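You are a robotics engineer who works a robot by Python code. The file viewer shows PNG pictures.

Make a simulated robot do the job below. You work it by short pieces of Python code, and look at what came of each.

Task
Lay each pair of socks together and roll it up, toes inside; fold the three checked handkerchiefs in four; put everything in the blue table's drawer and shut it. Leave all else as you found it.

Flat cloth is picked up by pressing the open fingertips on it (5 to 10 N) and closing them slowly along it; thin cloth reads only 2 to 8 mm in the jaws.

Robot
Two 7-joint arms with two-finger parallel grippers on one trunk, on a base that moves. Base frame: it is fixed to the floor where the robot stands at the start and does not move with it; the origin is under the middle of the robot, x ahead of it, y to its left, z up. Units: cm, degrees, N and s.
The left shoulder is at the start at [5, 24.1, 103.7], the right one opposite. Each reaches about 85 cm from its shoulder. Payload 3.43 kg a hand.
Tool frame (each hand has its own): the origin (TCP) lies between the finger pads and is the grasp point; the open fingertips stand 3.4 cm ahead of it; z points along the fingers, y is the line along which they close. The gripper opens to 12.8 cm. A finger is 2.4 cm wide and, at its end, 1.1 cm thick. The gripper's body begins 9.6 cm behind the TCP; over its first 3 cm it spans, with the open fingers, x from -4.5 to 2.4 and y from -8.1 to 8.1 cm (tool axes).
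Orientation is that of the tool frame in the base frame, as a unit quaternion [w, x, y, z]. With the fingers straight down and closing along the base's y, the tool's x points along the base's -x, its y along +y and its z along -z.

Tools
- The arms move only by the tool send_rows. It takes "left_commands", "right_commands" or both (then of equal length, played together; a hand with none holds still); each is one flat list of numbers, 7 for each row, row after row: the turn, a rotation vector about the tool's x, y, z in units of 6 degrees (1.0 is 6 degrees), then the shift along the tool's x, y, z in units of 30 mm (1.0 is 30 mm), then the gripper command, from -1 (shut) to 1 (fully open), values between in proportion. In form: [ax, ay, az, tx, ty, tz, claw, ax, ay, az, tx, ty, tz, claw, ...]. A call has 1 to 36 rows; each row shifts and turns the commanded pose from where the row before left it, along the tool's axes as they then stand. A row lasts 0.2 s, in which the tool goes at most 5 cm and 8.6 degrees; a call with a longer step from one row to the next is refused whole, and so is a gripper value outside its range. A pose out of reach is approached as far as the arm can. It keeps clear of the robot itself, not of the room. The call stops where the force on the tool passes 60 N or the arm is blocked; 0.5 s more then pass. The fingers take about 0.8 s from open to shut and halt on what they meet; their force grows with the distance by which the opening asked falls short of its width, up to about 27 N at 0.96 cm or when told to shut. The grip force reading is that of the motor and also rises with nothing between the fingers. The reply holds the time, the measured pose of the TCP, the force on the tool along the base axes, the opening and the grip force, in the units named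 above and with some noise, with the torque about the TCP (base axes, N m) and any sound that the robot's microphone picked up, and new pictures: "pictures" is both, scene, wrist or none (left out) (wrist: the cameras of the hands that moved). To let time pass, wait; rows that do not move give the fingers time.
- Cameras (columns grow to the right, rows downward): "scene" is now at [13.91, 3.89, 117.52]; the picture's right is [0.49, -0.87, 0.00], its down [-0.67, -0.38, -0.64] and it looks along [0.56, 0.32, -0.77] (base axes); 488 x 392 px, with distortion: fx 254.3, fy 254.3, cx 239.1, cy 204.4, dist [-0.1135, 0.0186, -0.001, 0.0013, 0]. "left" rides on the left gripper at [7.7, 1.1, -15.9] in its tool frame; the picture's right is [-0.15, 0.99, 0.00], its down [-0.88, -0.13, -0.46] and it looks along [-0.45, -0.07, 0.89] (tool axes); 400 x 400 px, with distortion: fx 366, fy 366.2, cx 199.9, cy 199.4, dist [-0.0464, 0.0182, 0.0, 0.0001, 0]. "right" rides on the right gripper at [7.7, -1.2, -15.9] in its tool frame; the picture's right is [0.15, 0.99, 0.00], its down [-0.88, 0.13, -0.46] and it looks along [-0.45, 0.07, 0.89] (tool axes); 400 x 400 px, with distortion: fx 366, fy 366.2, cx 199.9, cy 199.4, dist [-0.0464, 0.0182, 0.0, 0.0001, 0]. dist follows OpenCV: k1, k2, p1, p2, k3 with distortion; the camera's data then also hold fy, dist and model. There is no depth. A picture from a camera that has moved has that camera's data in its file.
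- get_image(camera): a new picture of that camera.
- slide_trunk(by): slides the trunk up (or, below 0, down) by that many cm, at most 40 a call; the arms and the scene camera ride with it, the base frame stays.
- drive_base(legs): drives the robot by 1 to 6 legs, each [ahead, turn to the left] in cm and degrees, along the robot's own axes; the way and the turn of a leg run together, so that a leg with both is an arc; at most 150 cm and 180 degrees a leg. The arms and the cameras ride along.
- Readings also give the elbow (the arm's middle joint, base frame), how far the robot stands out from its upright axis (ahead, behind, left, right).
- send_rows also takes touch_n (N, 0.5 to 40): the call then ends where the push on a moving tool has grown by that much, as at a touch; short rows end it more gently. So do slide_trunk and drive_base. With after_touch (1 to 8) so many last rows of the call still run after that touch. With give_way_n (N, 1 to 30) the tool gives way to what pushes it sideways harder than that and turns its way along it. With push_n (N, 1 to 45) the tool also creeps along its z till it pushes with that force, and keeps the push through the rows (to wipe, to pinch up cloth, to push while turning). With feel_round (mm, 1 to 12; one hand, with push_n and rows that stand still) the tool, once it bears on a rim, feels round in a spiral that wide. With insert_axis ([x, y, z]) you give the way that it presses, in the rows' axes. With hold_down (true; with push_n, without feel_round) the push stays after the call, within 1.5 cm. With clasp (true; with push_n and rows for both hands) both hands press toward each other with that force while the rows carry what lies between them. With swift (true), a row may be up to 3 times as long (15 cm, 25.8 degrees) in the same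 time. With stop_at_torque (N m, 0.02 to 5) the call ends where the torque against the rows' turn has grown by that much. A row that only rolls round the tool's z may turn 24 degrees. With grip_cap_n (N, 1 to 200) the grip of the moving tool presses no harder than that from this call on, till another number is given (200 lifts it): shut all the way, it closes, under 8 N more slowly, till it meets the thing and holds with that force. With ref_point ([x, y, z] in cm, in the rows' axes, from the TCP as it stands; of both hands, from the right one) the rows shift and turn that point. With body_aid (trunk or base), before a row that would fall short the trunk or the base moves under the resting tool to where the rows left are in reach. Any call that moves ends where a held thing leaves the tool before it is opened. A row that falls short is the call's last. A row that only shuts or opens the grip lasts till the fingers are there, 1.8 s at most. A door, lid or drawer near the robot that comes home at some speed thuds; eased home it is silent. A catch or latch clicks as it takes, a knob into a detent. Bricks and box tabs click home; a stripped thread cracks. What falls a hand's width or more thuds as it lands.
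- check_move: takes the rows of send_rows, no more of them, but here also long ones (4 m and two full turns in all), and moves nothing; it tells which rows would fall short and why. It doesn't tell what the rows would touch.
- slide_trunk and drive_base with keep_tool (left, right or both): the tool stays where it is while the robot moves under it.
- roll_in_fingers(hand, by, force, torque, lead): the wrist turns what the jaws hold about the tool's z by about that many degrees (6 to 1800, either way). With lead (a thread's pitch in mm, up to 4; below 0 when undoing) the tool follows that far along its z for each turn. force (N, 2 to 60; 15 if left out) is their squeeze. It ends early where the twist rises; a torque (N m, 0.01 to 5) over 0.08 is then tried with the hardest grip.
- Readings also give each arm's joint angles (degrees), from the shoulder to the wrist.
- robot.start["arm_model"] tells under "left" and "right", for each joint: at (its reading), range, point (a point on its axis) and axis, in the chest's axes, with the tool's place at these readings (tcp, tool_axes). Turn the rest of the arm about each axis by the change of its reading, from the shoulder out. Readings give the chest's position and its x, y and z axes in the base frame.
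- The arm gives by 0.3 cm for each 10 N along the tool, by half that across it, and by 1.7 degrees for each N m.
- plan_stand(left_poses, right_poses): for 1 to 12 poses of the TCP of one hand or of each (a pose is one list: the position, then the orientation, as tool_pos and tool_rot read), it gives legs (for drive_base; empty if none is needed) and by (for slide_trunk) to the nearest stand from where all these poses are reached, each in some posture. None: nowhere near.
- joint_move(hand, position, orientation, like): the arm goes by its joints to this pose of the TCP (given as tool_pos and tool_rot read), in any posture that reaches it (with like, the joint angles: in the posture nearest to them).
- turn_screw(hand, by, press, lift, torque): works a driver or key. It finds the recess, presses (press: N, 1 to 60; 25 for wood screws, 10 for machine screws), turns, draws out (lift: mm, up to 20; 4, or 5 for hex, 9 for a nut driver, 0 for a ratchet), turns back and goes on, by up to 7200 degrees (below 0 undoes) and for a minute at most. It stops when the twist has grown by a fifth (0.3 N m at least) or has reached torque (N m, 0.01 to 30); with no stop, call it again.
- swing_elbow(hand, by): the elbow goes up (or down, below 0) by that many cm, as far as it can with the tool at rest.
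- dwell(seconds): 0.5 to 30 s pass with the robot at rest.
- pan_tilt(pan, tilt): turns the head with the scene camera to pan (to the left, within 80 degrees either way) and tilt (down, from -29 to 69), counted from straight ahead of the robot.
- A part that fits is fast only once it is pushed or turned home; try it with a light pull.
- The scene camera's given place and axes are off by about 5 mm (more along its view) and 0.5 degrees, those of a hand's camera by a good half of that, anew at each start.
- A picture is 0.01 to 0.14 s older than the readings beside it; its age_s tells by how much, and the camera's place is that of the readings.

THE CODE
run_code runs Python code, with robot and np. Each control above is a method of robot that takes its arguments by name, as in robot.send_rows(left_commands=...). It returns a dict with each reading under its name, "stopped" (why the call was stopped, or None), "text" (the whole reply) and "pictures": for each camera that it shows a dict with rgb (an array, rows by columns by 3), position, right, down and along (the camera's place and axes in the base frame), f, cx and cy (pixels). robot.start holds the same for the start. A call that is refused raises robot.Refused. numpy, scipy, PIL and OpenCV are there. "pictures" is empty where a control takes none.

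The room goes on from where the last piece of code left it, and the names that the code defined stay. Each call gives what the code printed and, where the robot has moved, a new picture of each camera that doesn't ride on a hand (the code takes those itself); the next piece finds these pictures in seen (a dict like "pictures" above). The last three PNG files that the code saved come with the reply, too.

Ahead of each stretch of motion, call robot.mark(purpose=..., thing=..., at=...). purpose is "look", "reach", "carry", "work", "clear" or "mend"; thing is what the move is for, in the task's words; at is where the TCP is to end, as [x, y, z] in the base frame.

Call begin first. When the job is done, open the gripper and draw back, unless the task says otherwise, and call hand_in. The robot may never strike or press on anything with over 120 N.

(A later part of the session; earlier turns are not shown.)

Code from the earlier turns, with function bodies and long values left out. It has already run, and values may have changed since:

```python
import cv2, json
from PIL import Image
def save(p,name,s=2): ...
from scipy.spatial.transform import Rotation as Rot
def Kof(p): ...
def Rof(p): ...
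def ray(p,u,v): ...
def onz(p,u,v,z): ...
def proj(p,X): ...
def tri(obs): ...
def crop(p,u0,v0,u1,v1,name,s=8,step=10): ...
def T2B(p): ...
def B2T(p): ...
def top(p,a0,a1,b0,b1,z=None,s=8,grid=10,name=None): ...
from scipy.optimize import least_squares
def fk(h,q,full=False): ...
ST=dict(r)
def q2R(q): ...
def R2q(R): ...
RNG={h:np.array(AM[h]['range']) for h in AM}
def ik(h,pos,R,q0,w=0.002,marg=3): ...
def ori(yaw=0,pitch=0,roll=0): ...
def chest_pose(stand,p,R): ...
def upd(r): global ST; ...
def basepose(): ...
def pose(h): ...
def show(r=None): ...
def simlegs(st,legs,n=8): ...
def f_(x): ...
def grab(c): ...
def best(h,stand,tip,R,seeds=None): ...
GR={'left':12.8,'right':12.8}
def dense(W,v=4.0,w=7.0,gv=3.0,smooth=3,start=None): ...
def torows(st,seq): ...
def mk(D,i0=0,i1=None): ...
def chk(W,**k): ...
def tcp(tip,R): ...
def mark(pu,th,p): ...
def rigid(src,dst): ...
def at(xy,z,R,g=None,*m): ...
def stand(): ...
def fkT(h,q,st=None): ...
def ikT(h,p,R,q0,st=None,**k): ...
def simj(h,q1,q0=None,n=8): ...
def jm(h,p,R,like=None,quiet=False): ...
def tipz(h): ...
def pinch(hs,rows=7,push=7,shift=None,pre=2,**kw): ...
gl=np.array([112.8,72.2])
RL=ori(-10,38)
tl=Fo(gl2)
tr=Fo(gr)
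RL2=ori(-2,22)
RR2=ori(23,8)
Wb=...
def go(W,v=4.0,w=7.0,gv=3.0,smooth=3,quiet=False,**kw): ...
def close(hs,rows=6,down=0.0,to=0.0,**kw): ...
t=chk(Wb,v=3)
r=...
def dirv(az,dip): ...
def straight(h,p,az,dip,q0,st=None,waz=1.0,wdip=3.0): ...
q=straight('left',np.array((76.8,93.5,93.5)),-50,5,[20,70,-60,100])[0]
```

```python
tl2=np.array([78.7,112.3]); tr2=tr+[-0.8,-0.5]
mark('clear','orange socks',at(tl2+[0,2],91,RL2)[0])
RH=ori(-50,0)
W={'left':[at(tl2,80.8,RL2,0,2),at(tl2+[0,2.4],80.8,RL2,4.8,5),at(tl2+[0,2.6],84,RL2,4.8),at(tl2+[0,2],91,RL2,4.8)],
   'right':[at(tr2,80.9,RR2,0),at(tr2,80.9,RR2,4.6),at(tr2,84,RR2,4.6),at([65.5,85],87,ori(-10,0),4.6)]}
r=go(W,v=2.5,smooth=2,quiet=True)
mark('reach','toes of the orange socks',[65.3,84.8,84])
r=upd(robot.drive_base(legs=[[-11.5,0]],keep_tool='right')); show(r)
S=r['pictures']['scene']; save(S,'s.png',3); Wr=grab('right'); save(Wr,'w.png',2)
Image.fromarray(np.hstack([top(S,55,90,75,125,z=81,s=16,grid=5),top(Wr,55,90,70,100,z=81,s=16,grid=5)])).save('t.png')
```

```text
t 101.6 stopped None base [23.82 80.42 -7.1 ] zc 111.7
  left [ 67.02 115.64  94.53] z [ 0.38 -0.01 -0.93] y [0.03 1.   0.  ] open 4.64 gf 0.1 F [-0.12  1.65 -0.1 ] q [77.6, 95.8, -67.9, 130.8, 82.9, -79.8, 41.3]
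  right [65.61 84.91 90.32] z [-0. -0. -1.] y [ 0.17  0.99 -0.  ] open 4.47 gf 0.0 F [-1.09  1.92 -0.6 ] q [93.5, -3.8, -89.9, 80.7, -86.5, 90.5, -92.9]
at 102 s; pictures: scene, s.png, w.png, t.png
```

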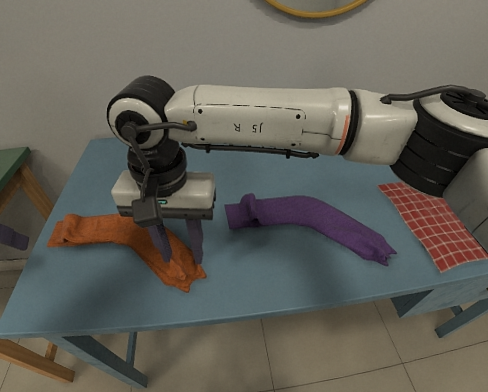

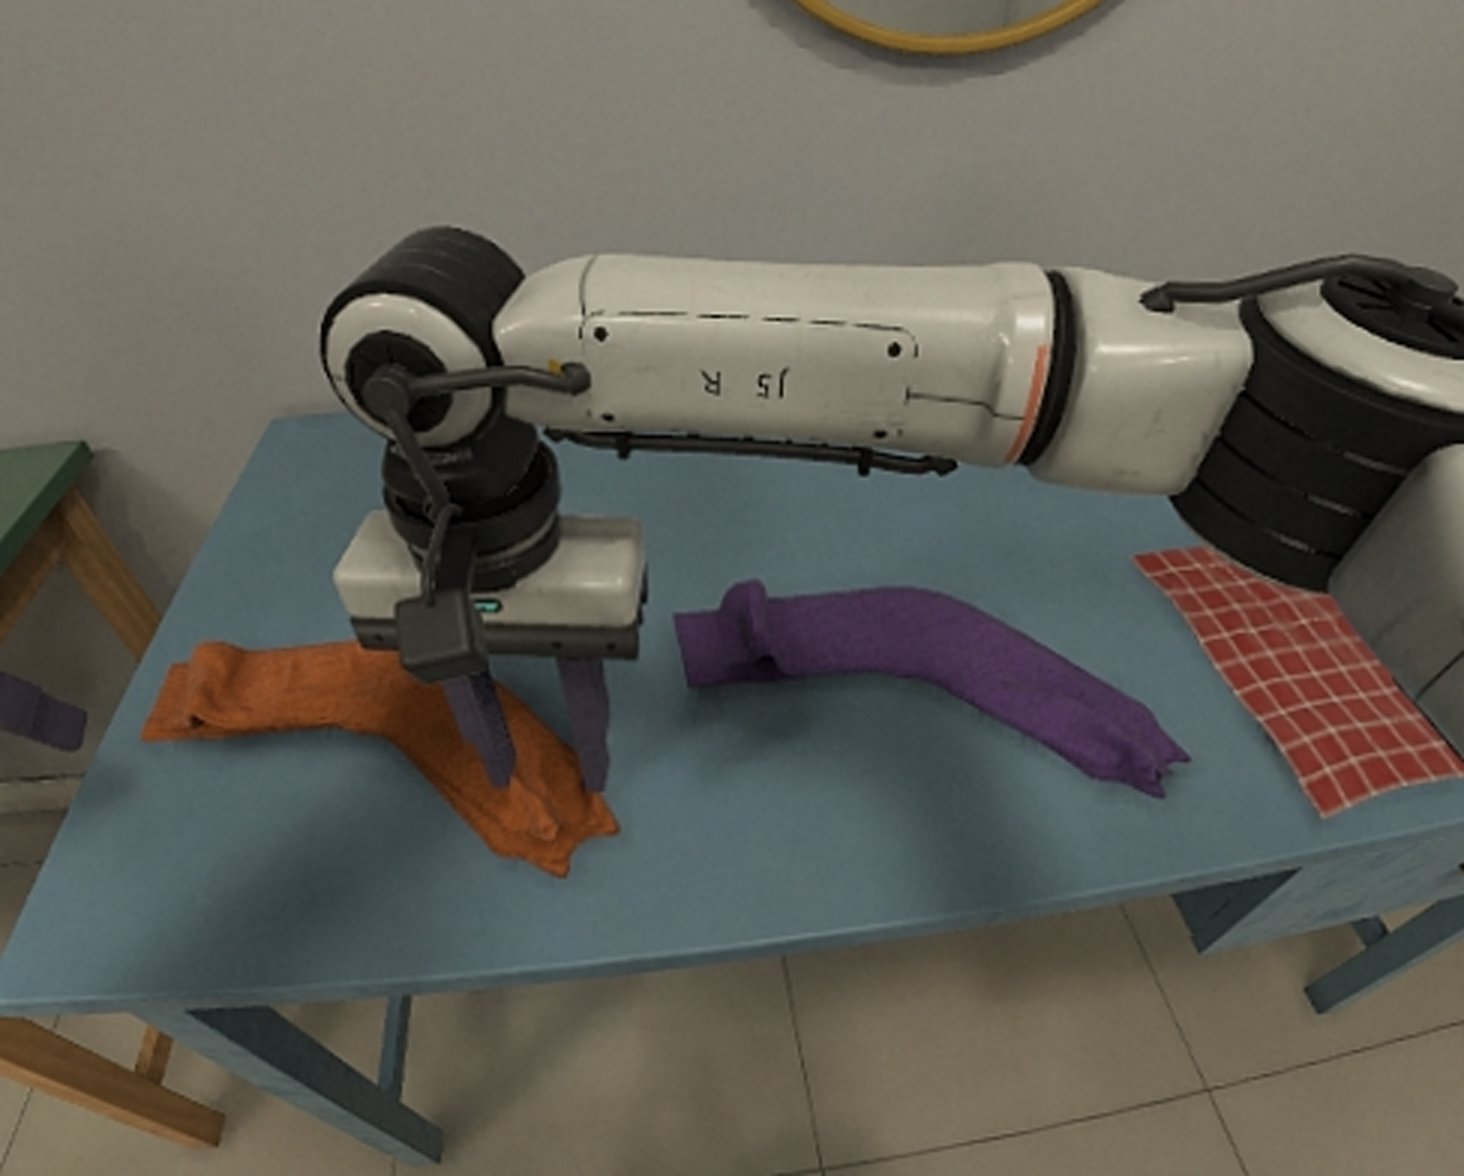

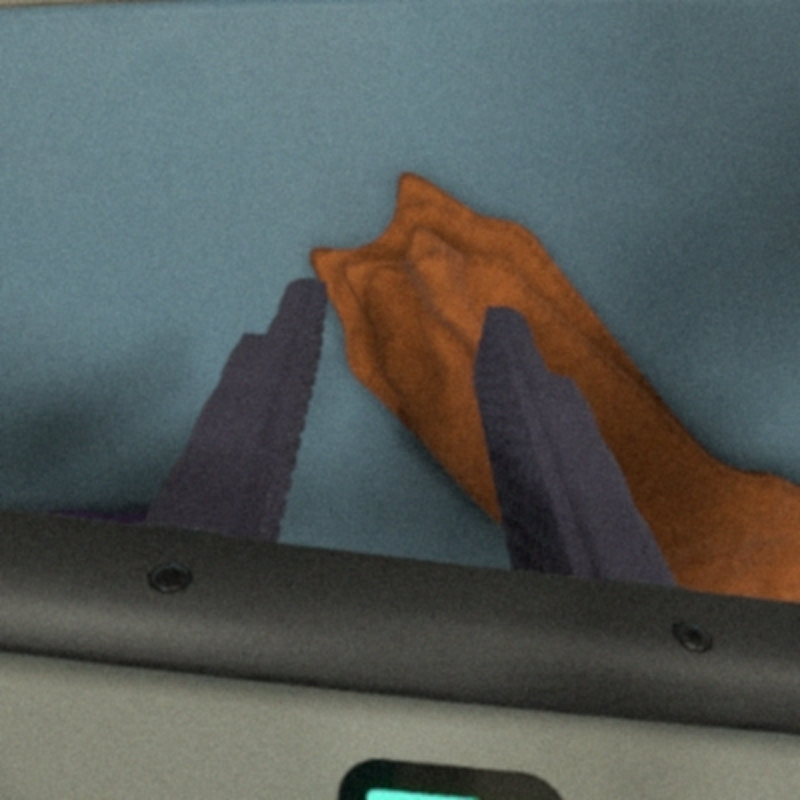

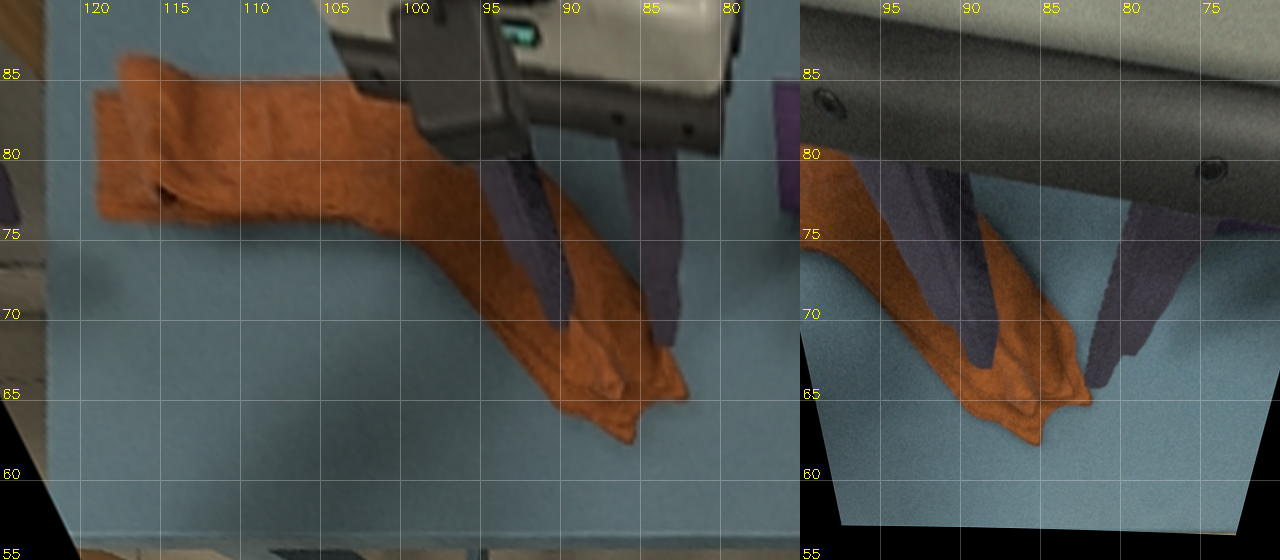

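```python
u=np.array([np.cos(np.radians(40)),np.sin(np.radians(40))]); t0=np.array([63.5,83.45])
g=t0+u*5.4; RH=ori(-50,0)
mark('reach','toes of the orange socks',at(g,80.5,RH)[0])
go({'right':[at(g,82.6,RH,4.6)]},v=2,quiet=True)
r=go({'right':[at(g,79.9,RH,None,6)]},smooth=1,touch_n=6); print(tipz('right'))
z=tipz('right')
if z<81.3:
    r=go({'right':[at(g,z-0.17,RH,4.6,1),at(g+u*1.0,z-0.17,RH,0,8),at(g+u*1.0,z-0.17,RH,0,1)]},smooth=1,pictures='wrist')
    save(r['pictures']['right'],'w.png',2)
```

```text
t 105.6 stopped stopped in row 6 (right hand): the force on the tool changed by as much as was asked; the commanded pose now lies on the row's line, as far along as the tool got base [23.81 80.43 -7.1 ] zc 111.7
  left [ 66.97 115.65  94.54] z [ 0.38 -0.01 -0.93] y [0.03 1.   0.  ] open 4.64 gf 0.0 F [0.49 1.85 0.  ] q [77.6, 95.8, -67.9, 130.8, 82.9, -79.8, 41.3]
  right [67.69 86.97 83.89] z [ 0.01  0.   -1.  ] y [0.76 0.65 0.  ] open 4.47 gf 0.1 F [0.15 1.23 3.1 ] q [87.7, -9.0, -95.3, 71.1, -90.8, 84.4, -57.2]
  > right joints allow a turn about the tool's z of: [230.0, -110.0]
  > stopped in row 6 (right hand): the force on the tool changed by as much as was asked; the commanded pose now lies on the row's line, as far along as the tool got
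80.48717713817597
t 107.6 stopped None base [23.81 80.43 -7.1 ] zc 111.71
  left [ 66.96 115.64  94.56] z [ 0.38 -0.01 -0.93] y [0.03 1.   0.  ] open 4.64 gf 0.0 F [0.28 1.29 0.4 ] q [77.6, 95.8, -67.9, 130.8, 82.9, -79.8, 41.3]
  right [68.34 87.47 83.85] z [-0. -0. -1.] y [ 0.77  0.64 -0.01] open 0.81 gf 4.2 F [-3.7  -0.72  4.5 ] q [87.5, -10.9, -95.2, 67.2, -90.3, 84.9, -59.0]
  > right joints allow a turn about the tool's z of: [230.0, -110.0]
at 108 s; pictures: scene, w.png
```

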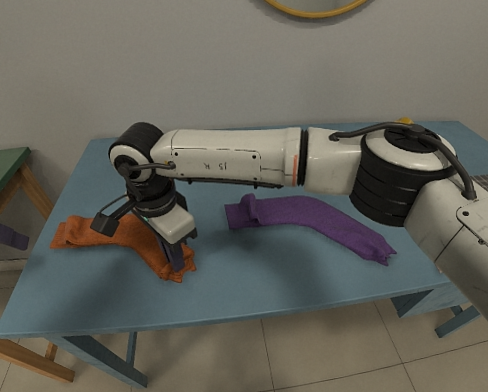

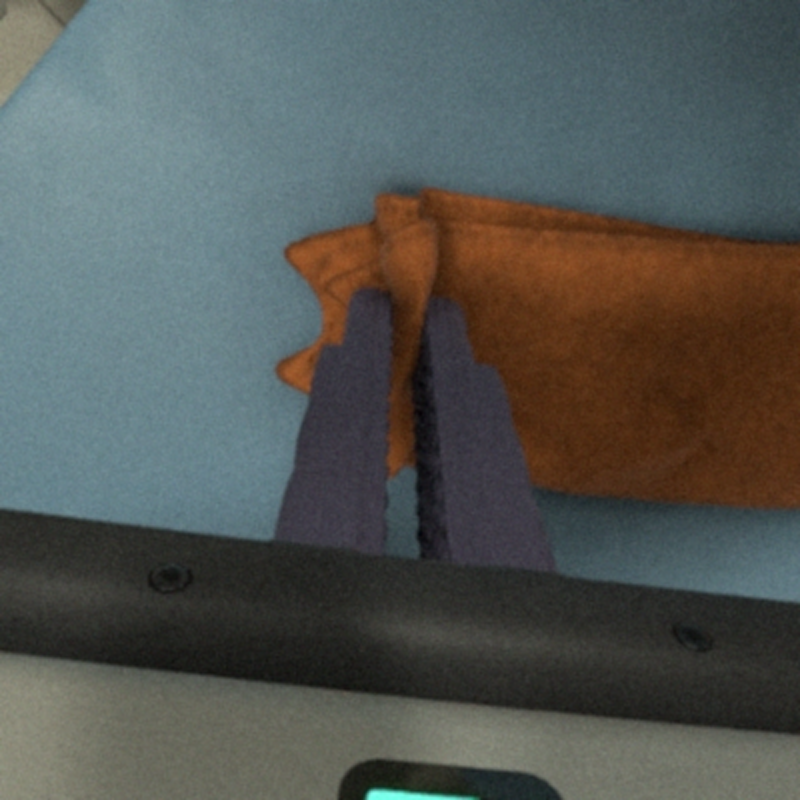

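```python
ZT=80.1
gp=pose('right')[0][:2]; hp=gp+u*12.5; RH2=ori(-50,0,20); print(hp,RH2[:,2])
def attip(p,R,g=None,*m): return (np.array(p,float)-R[:,2]*3.4,R,g)+tuple(m)
Wlift={'right':[attip([*(gp+u*1.5),85],ori(-50,0,5)),attip([*(gp+u*7),92],ori(-50,0,13)),attip([*hp,95.5],RH2)]}
chk(Wlift,v=2.5)
ax=dirv(-50,5); pc=np.array([*hp,93.9])+ax*0.6
for p in (pc-ax*11,pc):
    q,a_,d_,e,el,rl=straight('left',p,-50,5,[40,85,-60,125]); print(p,q.round(),round(a_),round(d_),round(e,2),el.round(),round(rl))
q,a_,d_,e,el,rl=straight('left',pc-ax*11,-50,5,[40,85,-60,125])
qpre=np.r_[q,130,0,360-rl-130]; print(qpre); simj('left',qpre)
```

```text
[77.92 95.5 ] [ 0.26  0.22 -0.94]
10 rows: right hand would fall short: row 10 (row 10: the arm would meet the robot's body; short by 0.6 cm and 1.0 degrees; the last pose is in reach with the trunk moved by 5.0 cm; with body_aid the robot looks for a place from which the rows are in reach)
[ 71.26 103.44  94.81] [ 120.  109. -143.  133.] -38 11 0.01 [ 29. 134. 106.] 114
[78.3  95.04 93.85] [ 11.  68. -31. 118.] -45 5 0.0 [ 39. 131. 100.] 118
[ 119.86  108.57 -143.    132.6   130.      0.    116.37]
   [ 66.57 115.6   94.53] [ 0.38 -0.01 -0.93] elbow [ 34.49 134.67 112.72]
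   [ 66.14 112.01  92.99] [ 0.37 -0.2  -0.91] elbow [ 33.6  134.74 112.4 ]
   [ 65.82 108.62  92.28] [ 0.37 -0.37 -0.85] elbow [ 32.72 134.79 111.91]
   [ 65.84 105.67  92.35] [ 0.39 -0.52 -0.76] elbow [ 31.86 134.8  111.27]
   [ 66.29 103.41  93.01] [ 0.43 -0.63 -0.64] elbow [ 31.05 134.77 110.47]
   [ 67.19 102.03  93.95] [ 0.5  -0.7  -0.51] elbow [ 30.3  134.69 109.53]
   [ 68.45 101.62  94.81] [ 0.58 -0.72 -0.38] elbow [ 29.65 134.56 108.45]
   [ 69.89 102.15  95.21] [ 0.68 -0.68 -0.27] elbow [ 29.11 134.37 107.26]
   [ 71.26 103.44  94.81] [ 0.78 -0.6  -0.19] elbow [ 28.69 134.12 105.97]
at 108 s; pictures: scene
```

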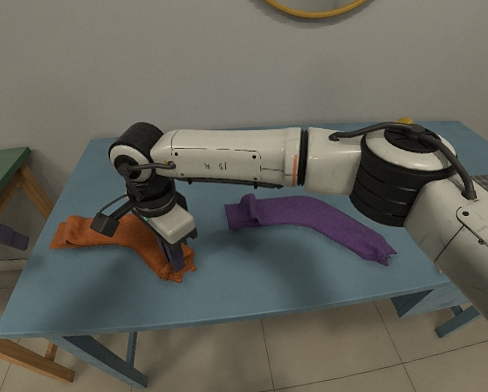

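```python
hp=np.array([77.5,93.8]); RH2=ori(-46,0,26)
Wlift={'right':[attip([*(gp+u*1.5),85],ori(-50,0,6)),attip([*(gp+(hp-gp)*.58),92],ori(-48,0,17)),attip([*hp,95.5],RH2)]}
t=chk(Wlift,v=2.5)
def axR(az,dip,phi):
    """tool frame with z along (az,dip); phi=0: camera (tool x) up; phi>0: roll positive about tool z"""
    z=dirv(az,dip); x=np.array([0,0,1.])-z*z[2]; x/=np.linalg.norm(x); R=np.stack([x,np.cross(z,x),z],1)
    return R@Rot.from_euler('z',phi,degrees=True).as_matrix()
ax=dirv(-45,5); pc=np.array([*hp,93.9])+ax*0.6
for p in (pc-ax*11,pc):
    q,e,er=ikT('left',p,axR(-45,5,0),[45,80,-60,125,130,0,110],w=0.004); print(q.round(),e,er,fkT('left',q)[2][3])
if 'short' not in t:
    mark('work','orange socks',attip([*hp,95.5],RH2)[0])
    r=go(Wlift,v=2.5,pictures='both'); save(r['pictures']['scene'],'s.png',3); save(r['pictures']['right'],'w.png',2)
```

```text
10 rows: every row is in reach
[-26. 112. -23. 130.  87.  47. 169.] 0.10925273315613332 0.6835084114925857 [ 41.66 131.83 120.54]
[ 20.  70. -42. 120. 124.   5. 120.] 0.006501886498789431 0.03836174205937634 [ 40.77 131.41 100.83]
t 110.2 stopped None base [23.81 80.43 -7.1 ] zc 111.7
  left [ 66.99 115.64  94.54] z [ 0.38 -0.01 -0.93] y [0.03 1.   0.  ] open 4.64 gf 0.1 F [-0.23  0.52 -0.1 ] q [77.6, 95.8, -67.9, 130.8, 82.9, -79.8, 41.3]
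  right [76.46 92.85 98.46] z [ 0.32  0.3  -0.9 ] y [0.64 0.63 0.44] open 0.81 gf 3.3 F [-1.16  0.88 -2.2 ] q [97.7, -8.0, -84.8, 68.2, -95.9, 73.1, -63.5]
  > right joints allow a turn about the tool's z of: [240.0, -100.0]
at 110 s; pictures: scene, s.png, w.png
```

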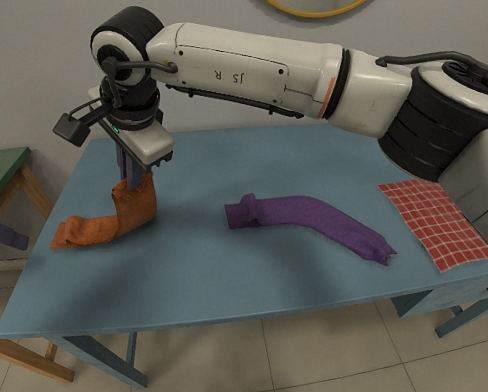

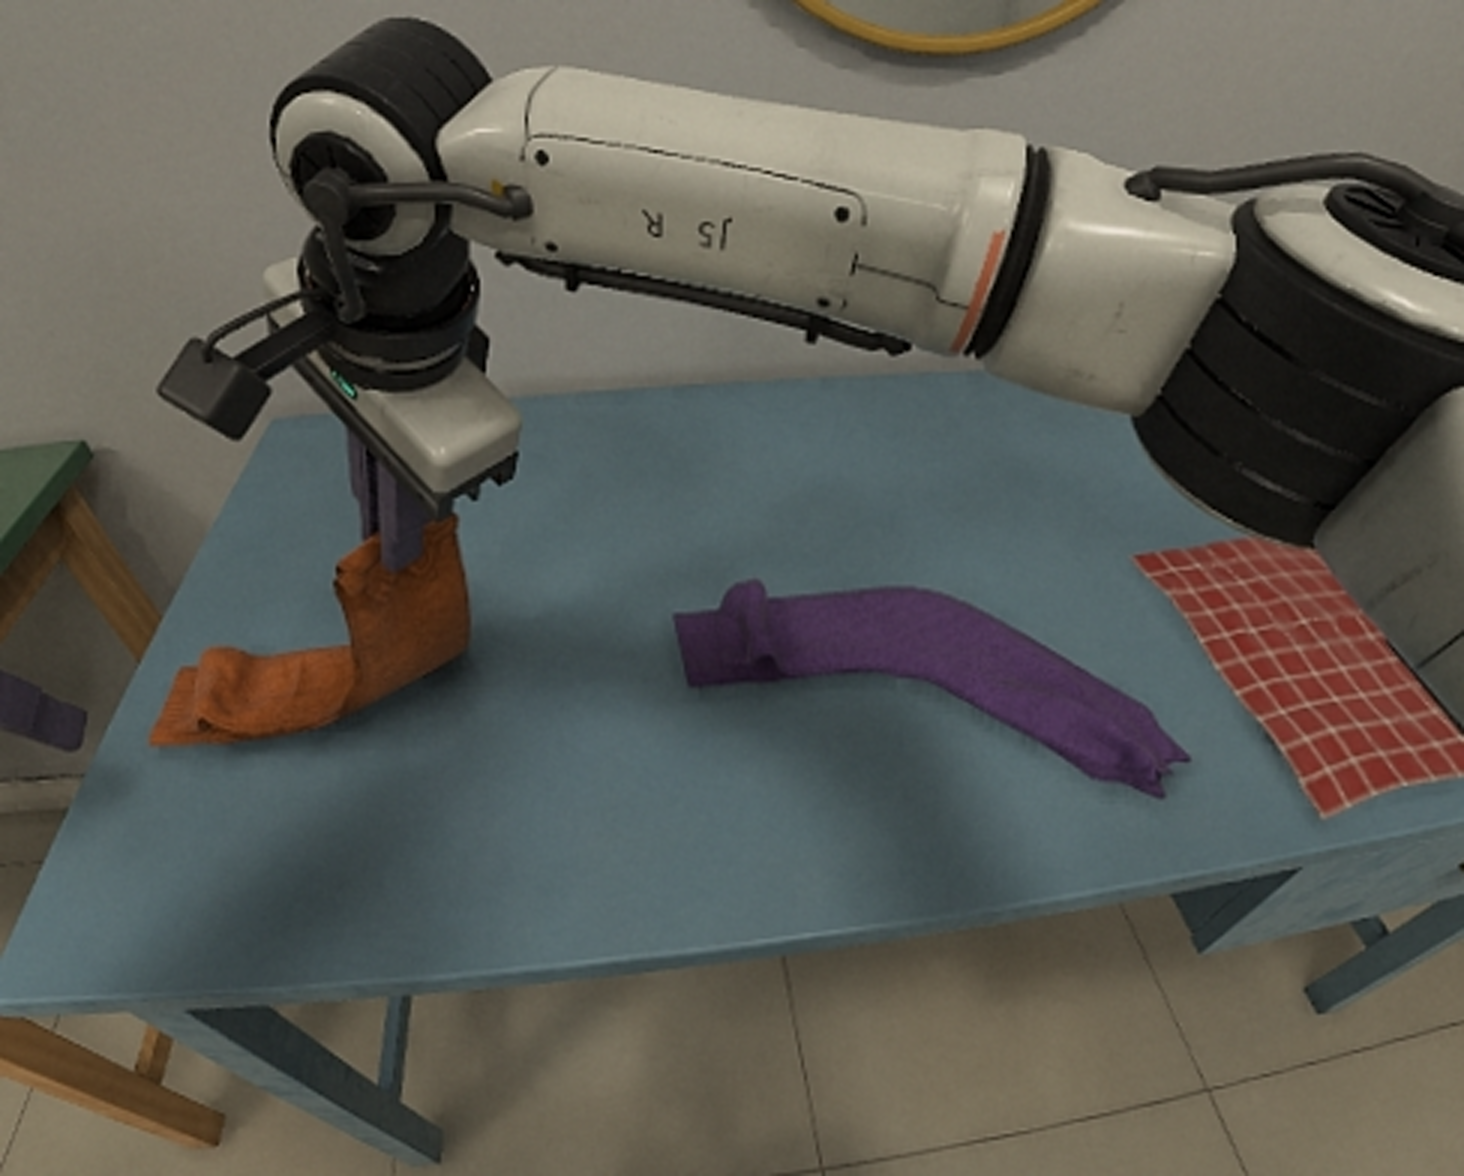

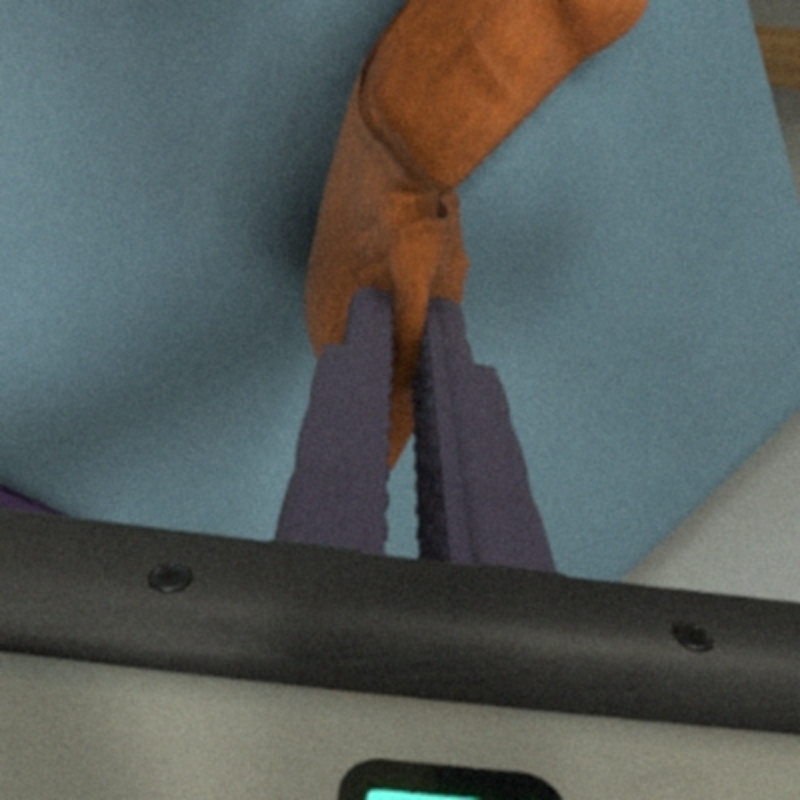

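```python
def straight(h,p,az,dip,q0,st=None,waz=1.0,wdip=3.0,wq=0.012):
    lo,hi=RNG[h][:4,0]+4,RNG[h][:4,1]-4
    def f(q):
        P,R,_=fkT(h,np.r_[q,0,0,0],st); z=R[:,2]
        return np.r_[(P-p)*10,waz*0.1*(np.degrees(np.arctan2(z[1],z[0]))-az),wdip*0.1*(np.degrees(-np.arcsin(z[2]))-dip),wq*(q[0]-q0[0]),0.001*(q-q0[:4])]
    s=least_squares(f,np.clip(np.array(q0[:4],float),lo+.01,hi-.01),bounds=(lo,hi)); q=s.x
    P,R,pts=fkT(h,np.r_[q,0,0,0],st); z=R[:,2]
    rl=np.degrees(np.arctan2(R[2,1],R[2,0]))
    return q,np.degrees(np.arctan2(z[1],z[0])),np.degrees(-np.arcsin(z[2])),np.linalg.norm(P-p),pts[3],rl
def sq(p,az,dip,q0,phi=None,j5=None,j7=None,h='left',**k):
    q,a_,d_,e,el,rl=straight(h,np.array(p,float),az,dip,q0,**k)
    if j7 is None: j7=phi-rl-j5
    if j5 is None: j5=phi-rl-j7
    Q=np.r_[q,j5,0,j7]; print(Q.round(),'az',round(a_),'dip',round(d_),'err',round(e,2),'elbow',el.round(),'rl',round(rl),'phi',round(j5+j7+rl)); return Q
def jq(h,Q,**k):
    p,R,_=fkT(h,Q); return jm(h,p,R,Q,**k)
Qc=sq(pc,-45,6,[55,80,-70,120],phi=360,j5=130)
Qp=sq(pc-dirv(-43,8)*10.5,-43,10,[65,95,-80,130],phi=360,j5=130)
simj('left',Qp,n=5); print(); simj('left',Qc,Qp,n=3)
mark('reach','toes of the orange socks',pc)
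r=jq('left',Qp); Wl=grab('left'); save(Wl,'w.png',2)
```

```text
[ 18.  69. -38. 118. 130.   0. 113.] az -47 dip 6 err 0.0 elbow [ 41. 131. 100.] rl 117 phi 360
[ 120.  105. -143.  134.  130.    0.  118.] az -42 dip 12 err 0.0 elbow [ 30. 134. 107.] rl 112 phi 360
   [ 66.57 115.6   94.52] [ 0.38 -0.01 -0.93] elbow [ 34.49 134.67 112.71]
   [ 65.82 109.27  92.4 ] [ 0.36 -0.31 -0.88] elbow [ 33.49 134.75 112.09]
   [ 65.51 103.88  92.4 ] [ 0.37 -0.56 -0.74] elbow [ 32.52 134.79 111.18]
   [ 66.27 100.34  93.8 ] [ 0.44 -0.71 -0.54] elbow [ 31.66 134.76 110.  ]
   [68.08 99.24 95.25] [ 0.57 -0.75 -0.34] elbow [ 30.95 134.64 108.59]
   [ 70.32 100.47  95.31] [ 0.72 -0.66 -0.2 ] elbow [ 30.46 134.42 106.99]

   [ 70.32 100.47  95.31] [ 0.72 -0.66 -0.2 ] elbow [ 30.46 134.42 106.99]
   [73.04 99.43 94.59] [ 0.67 -0.68 -0.3 ] elbow [ 35.94 134.51 111.05]
   [75.14 93.79 94.42] [ 0.61 -0.76 -0.24] elbow [ 41.21 133.09 107.91]
   [77.93 93.38 93.85] [ 0.67 -0.73 -0.11] elbow [ 40.56 131.31 100.41]
t 113.0 stopped None base [23.81 80.43 -7.1 ] zc 111.71
  left [ 70.38 100.48  95.32] z [ 0.72 -0.66 -0.2 ] y [-0.68 -0.74 -0.  ] open 4.64 gf 0.0 F [-1.85  1.89 -1.2 ] q [119.1, 105.5, -142.8, 134.9, 115.5, 0.0, 131.4]
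  right [76.47 92.78 98.38] z [ 0.32  0.3  -0.9 ] y [0.65 0.62 0.44] open 0.81 gf 3.1 F [-0.27  2.35 -0.4 ] q [97.9, -7.9, -85.1, 68.4, -95.7, 72.9, -63.3]
at 113 s; pictures: scene, w.png
```

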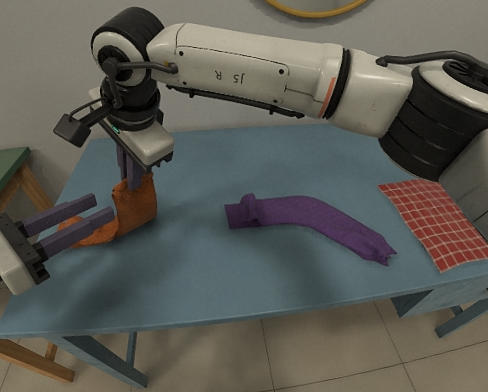

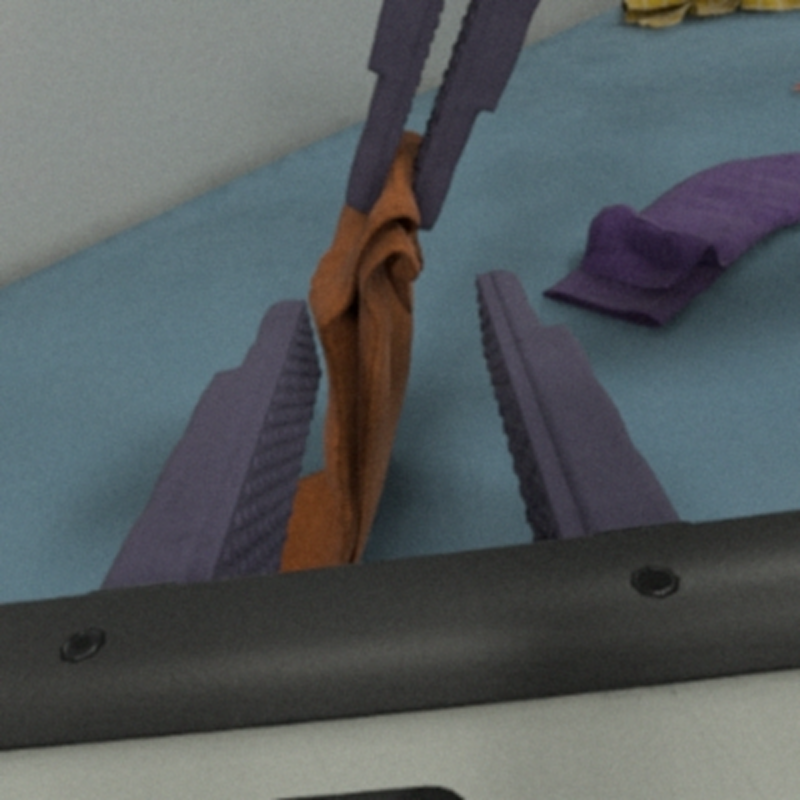

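```python
def drawfingers(pic,p,R,op,im=None,s=3,col=(0,255,0)):
    if im is None: im=cv2.resize(np.ascontiguousarray(pic['rgb']),None,fx=s,fy=s,interpolation=cv2.INTER_CUBIC)
    for sy in (-1,1):
        pts=[p+R@np.array([x,sy*op/2,z]) for x,z in [(1.2,-6),(1.2,3.4),(-1.2,3.4),(-1.2,-6)]]
        uv=(proj(pic,T2B(np.array(pts)))+.5)*s
        cv2.polylines(im,[uv.astype(np.int32)],False,col,1)
    return im
Rc=axR(-46,7,0); pc2=pc+np.array([*u,0])*0.3+[0,0,-0.1]
Wr=grab('right'); S=seen['scene']
Image.fromarray(np.hstack([drawfingers(Wl,pc2,Rc,4.6,s=2),drawfingers(Wr,pc2,Rc,4.6,s=2)])).save('w.png')
Image.fromarray(drawfingers(S,pc2,Rc,4.6,s=5)[700:1400,200:1000]).save('s.png')
chk({'left':[(pc2-Rc[:,2]*7.5,Rc,None),(pc2,Rc,None)]},v=2)
```

```text
8 rows: every row is in reach
at 113 s; pictures: scene, w.png, s.png
```

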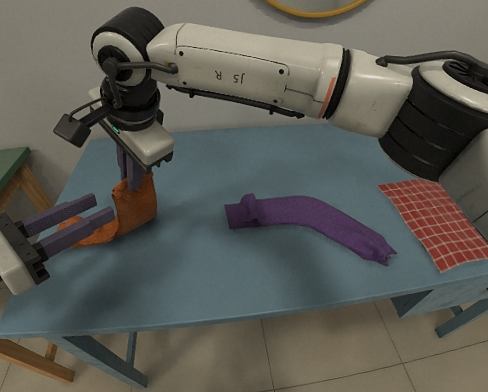

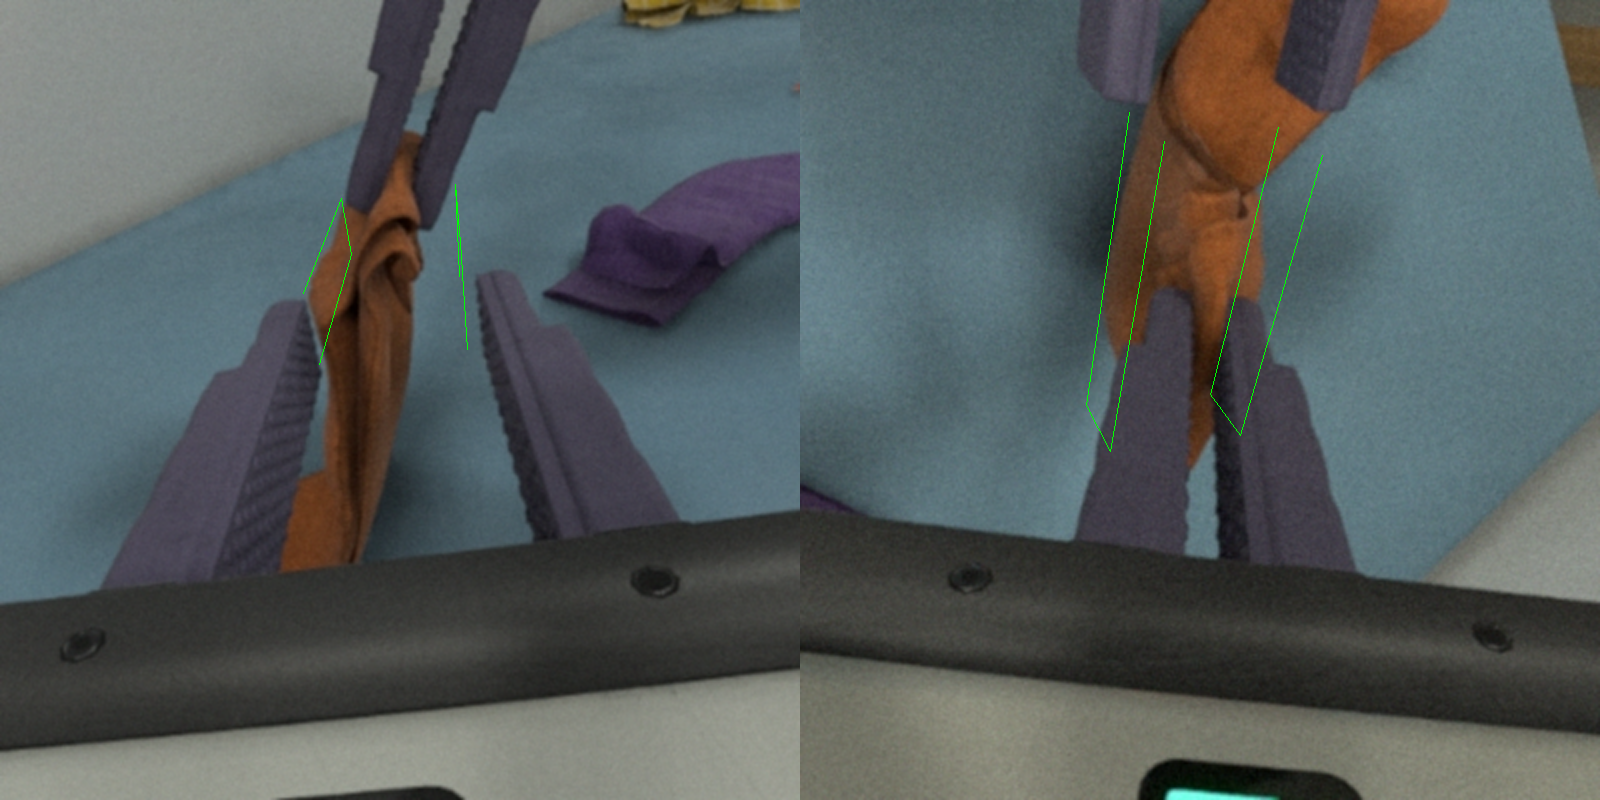

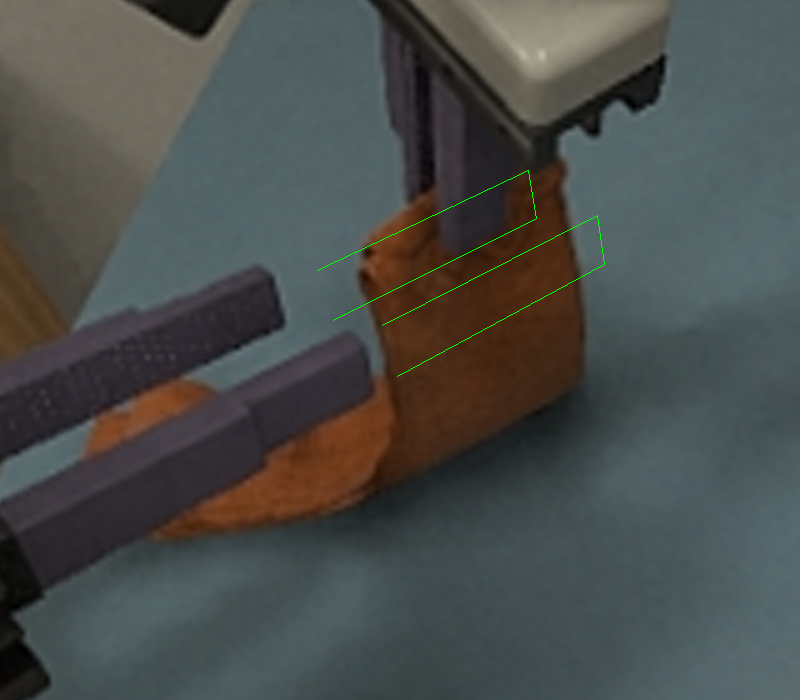

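```python
pc2=np.array([pc[0],pc[1],93.3])+np.array([*u,0])*0.7
r=go({'left':[(pc2-Rc[:,2]*8,Rc,5.6),(pc2,Rc,5.6),(pc2-np.array([*u,0])*0.4,Rc,0,5),(None,None,0,1)]},v=2,pictures='both')
Wl=r['pictures']['left']; Wr=grab('right')
save(np.hstack([Wl['rgb'],Wr['rgb']]),'w.png',2); crop(r['pictures']['scene'],20,130,220,280,'c.png',s=5,step=20)
```

```text
t 119.7 stopped None base [23.81 80.43 -7.1 ] zc 111.68
  left [78.08 93.64 93.17] z [ 0.69 -0.71 -0.12] y [-0.72 -0.69  0.  ] open 0.78 gf 15.7 F [-2.25  0.54 -1.2 ] q [47.6, 75.5, -74.5, 119.6, 104.2, 12.2, 145.2]
  right [76.48 92.86 98.39] z [ 0.31  0.31 -0.9 ] y [0.65 0.62 0.44] open 0.61 gf 27.1 F [ 1.66  3.76 -0.5 ] q [98.0, -8.0, -85.3, 67.9, -95.0, 72.6, -63.4]
  > left joints allow a turn about the tool's z of: [320.0, -90.0]
at 120 s; pictures: scene, w.png, c.png
```

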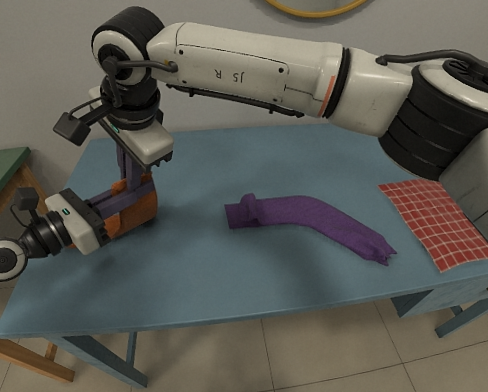

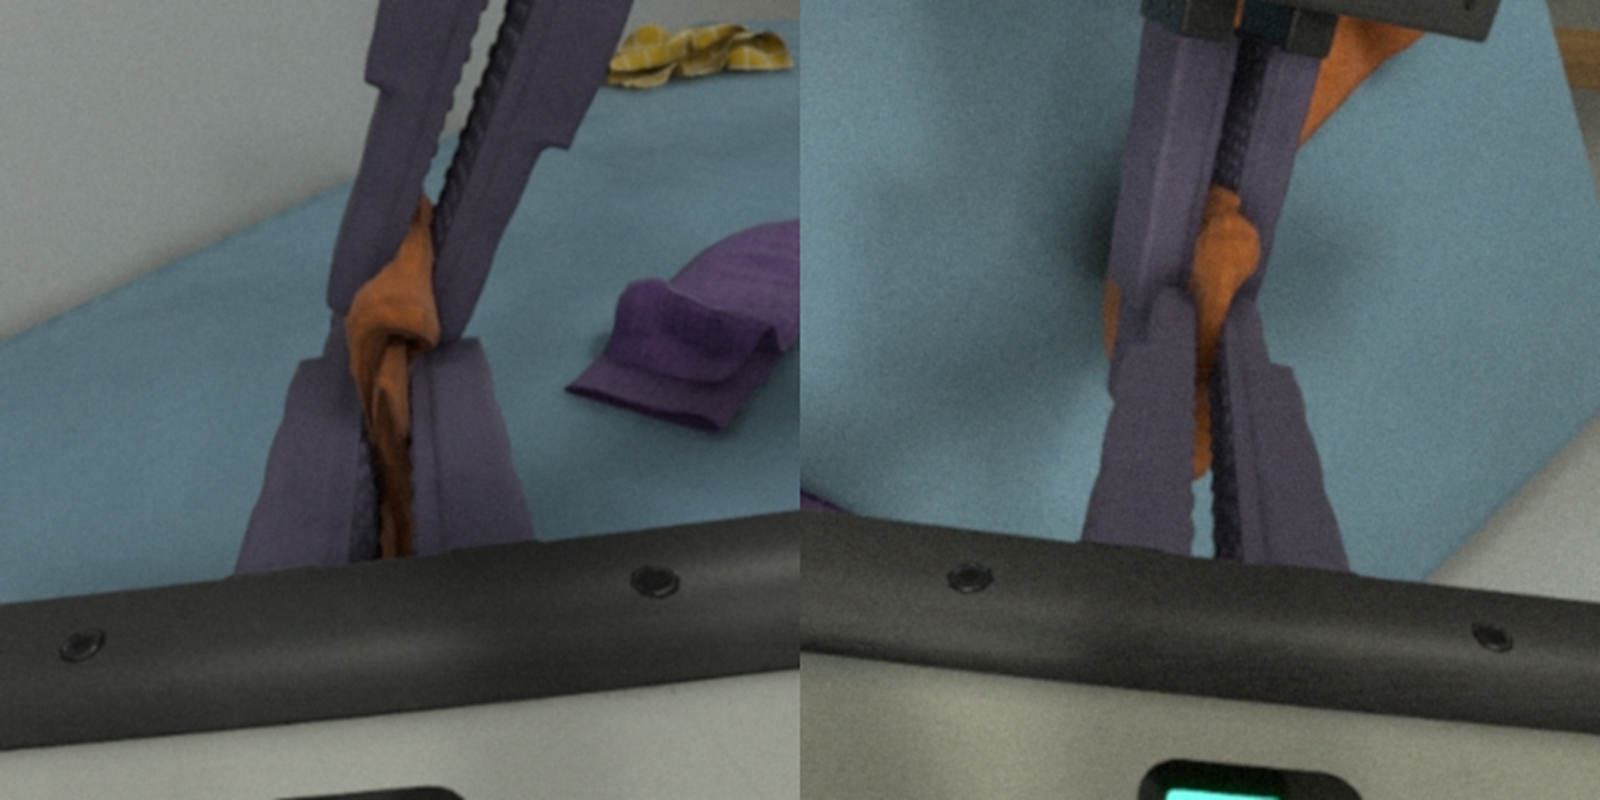

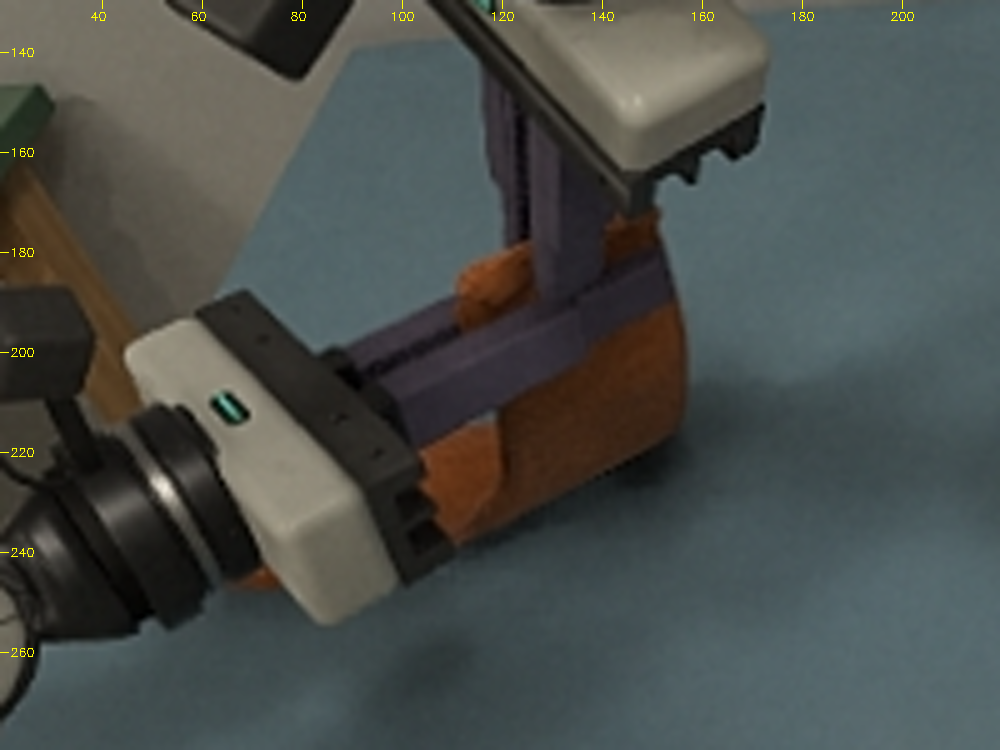

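```python
pr,Rr=pose('right')
mark('clear','toes of the orange socks',[73,76,101])
go({'right':[(pr,Rr,2.6,3),(pr-Rr[:,2]*5,Rr,3.5),([73,76,101],ori(-40,0,30),4.6)]},v=3,quiet=True)
mark('work','orange socks',[79,94.5,94.5])
Q1=sq([78.8,94.2,94.0],-45,11,[48,76,-74,119],phi=190,j7=70)
r=jq('left',Q1)
def look(cams=('left','right'),box=(20,130,260,290)):
    global S,Wl,Wr
    S=grab('scene'); Wl=grab('left'); Wr=grab('right')
    save(np.hstack([Wl['rgb'],Wr['rgb']]),'w.png',2)
    if box: crop(S,*box,'c.png',s=5,step=20)
look()
```

```text
[ 40.  75. -60. 117.  11.   0.  70.] az -48 dip 11 err 0.0 elbow [ 42. 132. 105.] rl 109 phi 190
Traceback (most recent call last):
  File "code39", line 7, in <module>
    r=jq('left',Q1)
  File "code36", line 17, in jq
    p,R,_=fkT(h,Q); return jm(h,p,R,Q,**k)
                           ~~^^^^^^^^^^^^^
  File "code18", line 4, in jm
    r=upd(robot.joint_move(hand=h,position=[float(x) for x in T2B(p)],orientation=[float(x) for x in R2q(RT@R)],**kw))
          ~~~~~~~~~~~~~~~~^^^^^^^^^^^^^^^^^^^^^^^^^^^^^^^^^^^^^^^^^^^^^^^^^^^^^^^^^^^^^^^^^^^^^^^^^^^^^^^^^^^^^^^^^^^
Refused: it found no way there; nothing moved
at 123 s; pictures: scene
```

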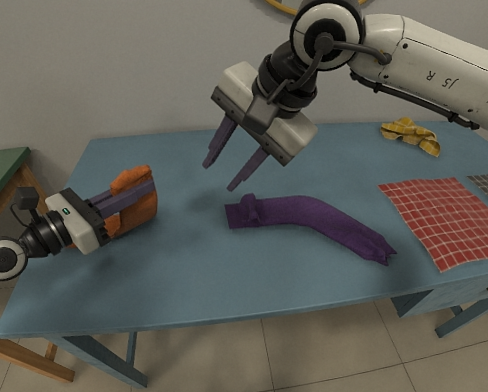

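```python
show()
print(robot.check_move(left_commands=[0,0,4,0,0,0,-1]*28)['text'])
p,R=pose('left')
for dip,az in [(12,-46),(18,-47),(7,-48)]:
    D={'left':((p,R),[(p+np.array([0,0,1.]),axR(az,dip,0),0)]+[(p+np.array([0,0,1.]),axR(az,dip,24*k),0) for k in range(1,27)])}
    print(dip,az,robot.check_move(**mk(D))['text'])
```

```text
t 122.9 stopped None base [23.81 80.43 -7.1 ] zc 111.68
  left [78.09 93.58 93.21] z [ 0.69 -0.71 -0.12] y [-0.72 -0.69  0.  ] open 0.72 gf 13.7 F [-1.65  2.67 -2.3 ] q [47.6, 75.4, -74.4, 119.5, 104.1, 12.0, 145.6]
  right [ 73.01  75.9  101.01] z [ 0.33  0.38 -0.87] y [0.55 0.66 0.5 ] open 4.52 gf 0.0 F [-0.36  4.64  1.1 ] q [96.2, 26.7, -79.8, 100.9, -91.6, 73.1, -71.2]
  > right joints allow a turn about the tool's z of: [240.0, -100.0]
left hand would fall short: row 14, 15, 16, 17, 18, 22, 23, 24, 25, 26, 27, 28 (row 14: joint 3, 7 at its end (1 is at the shoulder); short by 0.2 cm and 4.0 degrees; another posture of the arm reaches the last pose; with body_aid the robot looks for a place from which the rows are in reach)
12 -46 left hand would fall short: row 15, 16, 17, 23, 24, 25, 26, 27 (row 15: joint 3, 7 at its end (1 is at the shoulder); short by 0.2 cm and 8.0 degrees; another posture of the arm reaches the last pose; with body_aid the robot looks for a place from which the rows are in reach)
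18 -47 left hand would fall short: row 15, 16, 17, 18, 19, 22, 23, 24, 25, 26, 27 (row 15: joint 3, 7 at its end (1 is at the shoulder); short by 0.2 cm and 16.0 degrees; another posture of the arm reaches the last pose; with body_aid the robot looks for a place from which the rows are in reach)
7 -48 left hand would fall short: row 26, 27 (row 26: joint 5, 7 at its end (1 is at the shoulder); short by 0.2 cm and 18.0 degrees; another posture of the arm reaches the last pose; with body_aid the robot looks for a place from which the rows are in reach)
at 123 s; pictures: scene
```

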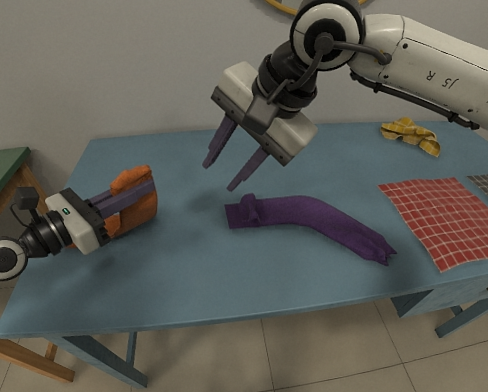

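```python
def rollof(R):
    z=R[:,2]; az=np.degrees(np.arctan2(z[1],z[0])); dip=np.degrees(-np.arcsin(z[2])); M=axR(az,dip,0).T@R
    return az,dip,np.degrees(np.arctan2(M[1,0],M[0,0]))
def st_az(p,dip,h='left',az0=-45):
    q,a_,d_,e,el,rl=straight(h,np.array(p,float),az0,dip,ST[h+'_joint angles'],waz=0.3,wdip=10,wq=0.002); return a_,d_,rl
def windseq(keys,phi0,h='left',g=0,step=8.0,pure=16):
    """keys: (p,dip,phi) or (None,None,phi) for a pure roll"""
    p,R=pose(h); az,dip,_=rollof(R); phi=phi0; seq=[]
    for k in keys:
        if k[0] is None:
            n=int(np.ceil(abs(k[2]-phi)/pure))
            for i in range(1,n+1): seq.append((p,axR(az,dip,phi+(k[2]-phi)*i/n),g))
            phi=k[2]; continue
        p2=np.array(k[0],float); d2=k[1]; n=int(np.ceil(max(np.hypot(k[2]-phi,d2-dip+3)/step,np.linalg.norm(p2-p)/2)))
        a0=st_az(p,dip,h,az)[0]; off=az-a0
        for i in range(1,n+1):
            f=i/n; pp=p+(p2-p)*f; dd=dip+(d2-dip)*f; a_,d_,rl=st_az(pp,dd,h,az)
            seq.append((pp,axR(a_+off*(1-f),d_,phi+(k[2]-phi)*f),g))
        p,dip,az,phi=p2,d_,a_,k[2]; print('  key',p,round(az,1),round(dip,1),'rl',round(rl),phi)
    return {h:(pose(h),seq)}
def chkD(D):
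    h=next(iter(D)); n=len(D[h][1]); idx=np.unique(np.linspace(0,n-1,min(n,36)).round().astype(int))
    t=robot.check_move(**mk({h:(D[h][0],[D[h][1][i] for i in idx])}))['text']; print(n,len(idx),t); return t
def runD(D,**kw):
    n=len(next(iter(D.values()))[1]); k=int(np.ceil(n/36)); c=int(np.ceil(n/k))
    for i in range(0,n,c):
        r=upd(robot.send_rows(**mk(D,i,i+c),**kw))
        if r['stopped'] or 'out of reach' in r['text']: break
    show(r); return r
D=windseq([([78.6,94.2,93.8],9,40),(None,None,170),([82,96,96],27,330),(None,None,590)],0); chkD(D)
```

```text
key [78.6 94.2 93.8] -47.5 9.0 rl 112 40
  key [82. 96. 96.] -46.6 24.1 rl 86 330
53 36 every row is in reach
at 123 s; pictures: scene
```

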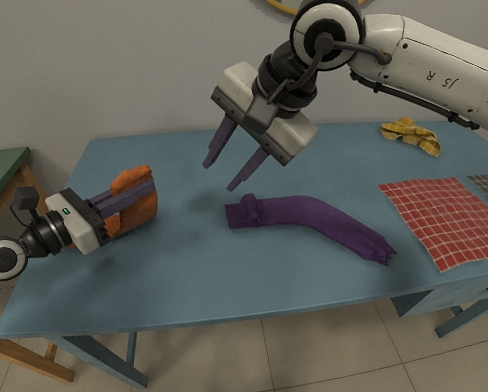

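```python
def look(box=(20,130,260,290)):
    global S,Wl,Wr
    S=grab('scene'); Wl=grab('left'); Wr=grab('right')
    save(np.hstack([Wl['rgb'],Wr['rgb']]),'w.png',2)
    if box: crop(S,*box,'c.png',s=5,step=20)
D=windseq([([78.6,94.2,93.8],9,40),(None,None,185)],0); r=runD(D); look()
```

```text
key [78.6 94.2 93.8] -47.5 9.0 rl 112 40
t 126.6 stopped None base [23.81 80.43 -7.1 ] zc 111.71
  left [78.57 94.18 93.83] z [ 0.67 -0.73 -0.16] y [0.75 0.66 0.09] open 0.72 gf 12.9 F [-1.48  3.67 -2.1 ] q [60.8, 76.9, -86.0, 118.5, 95.7, 9.8, -27.8]
  right [ 73.03  75.92 100.99] z [ 0.33  0.38 -0.87] y [0.55 0.66 0.5 ] open 4.52 gf 0.1 F [-0.3   4.51  1.2 ] q [96.2, 26.6, -79.9, 100.9, -91.7, 73.0, -71.2]
  > left joints allow a turn about the tool's z of: [140.0, -270.0]
at 128 s; pictures: scene, w.png, c.png
```

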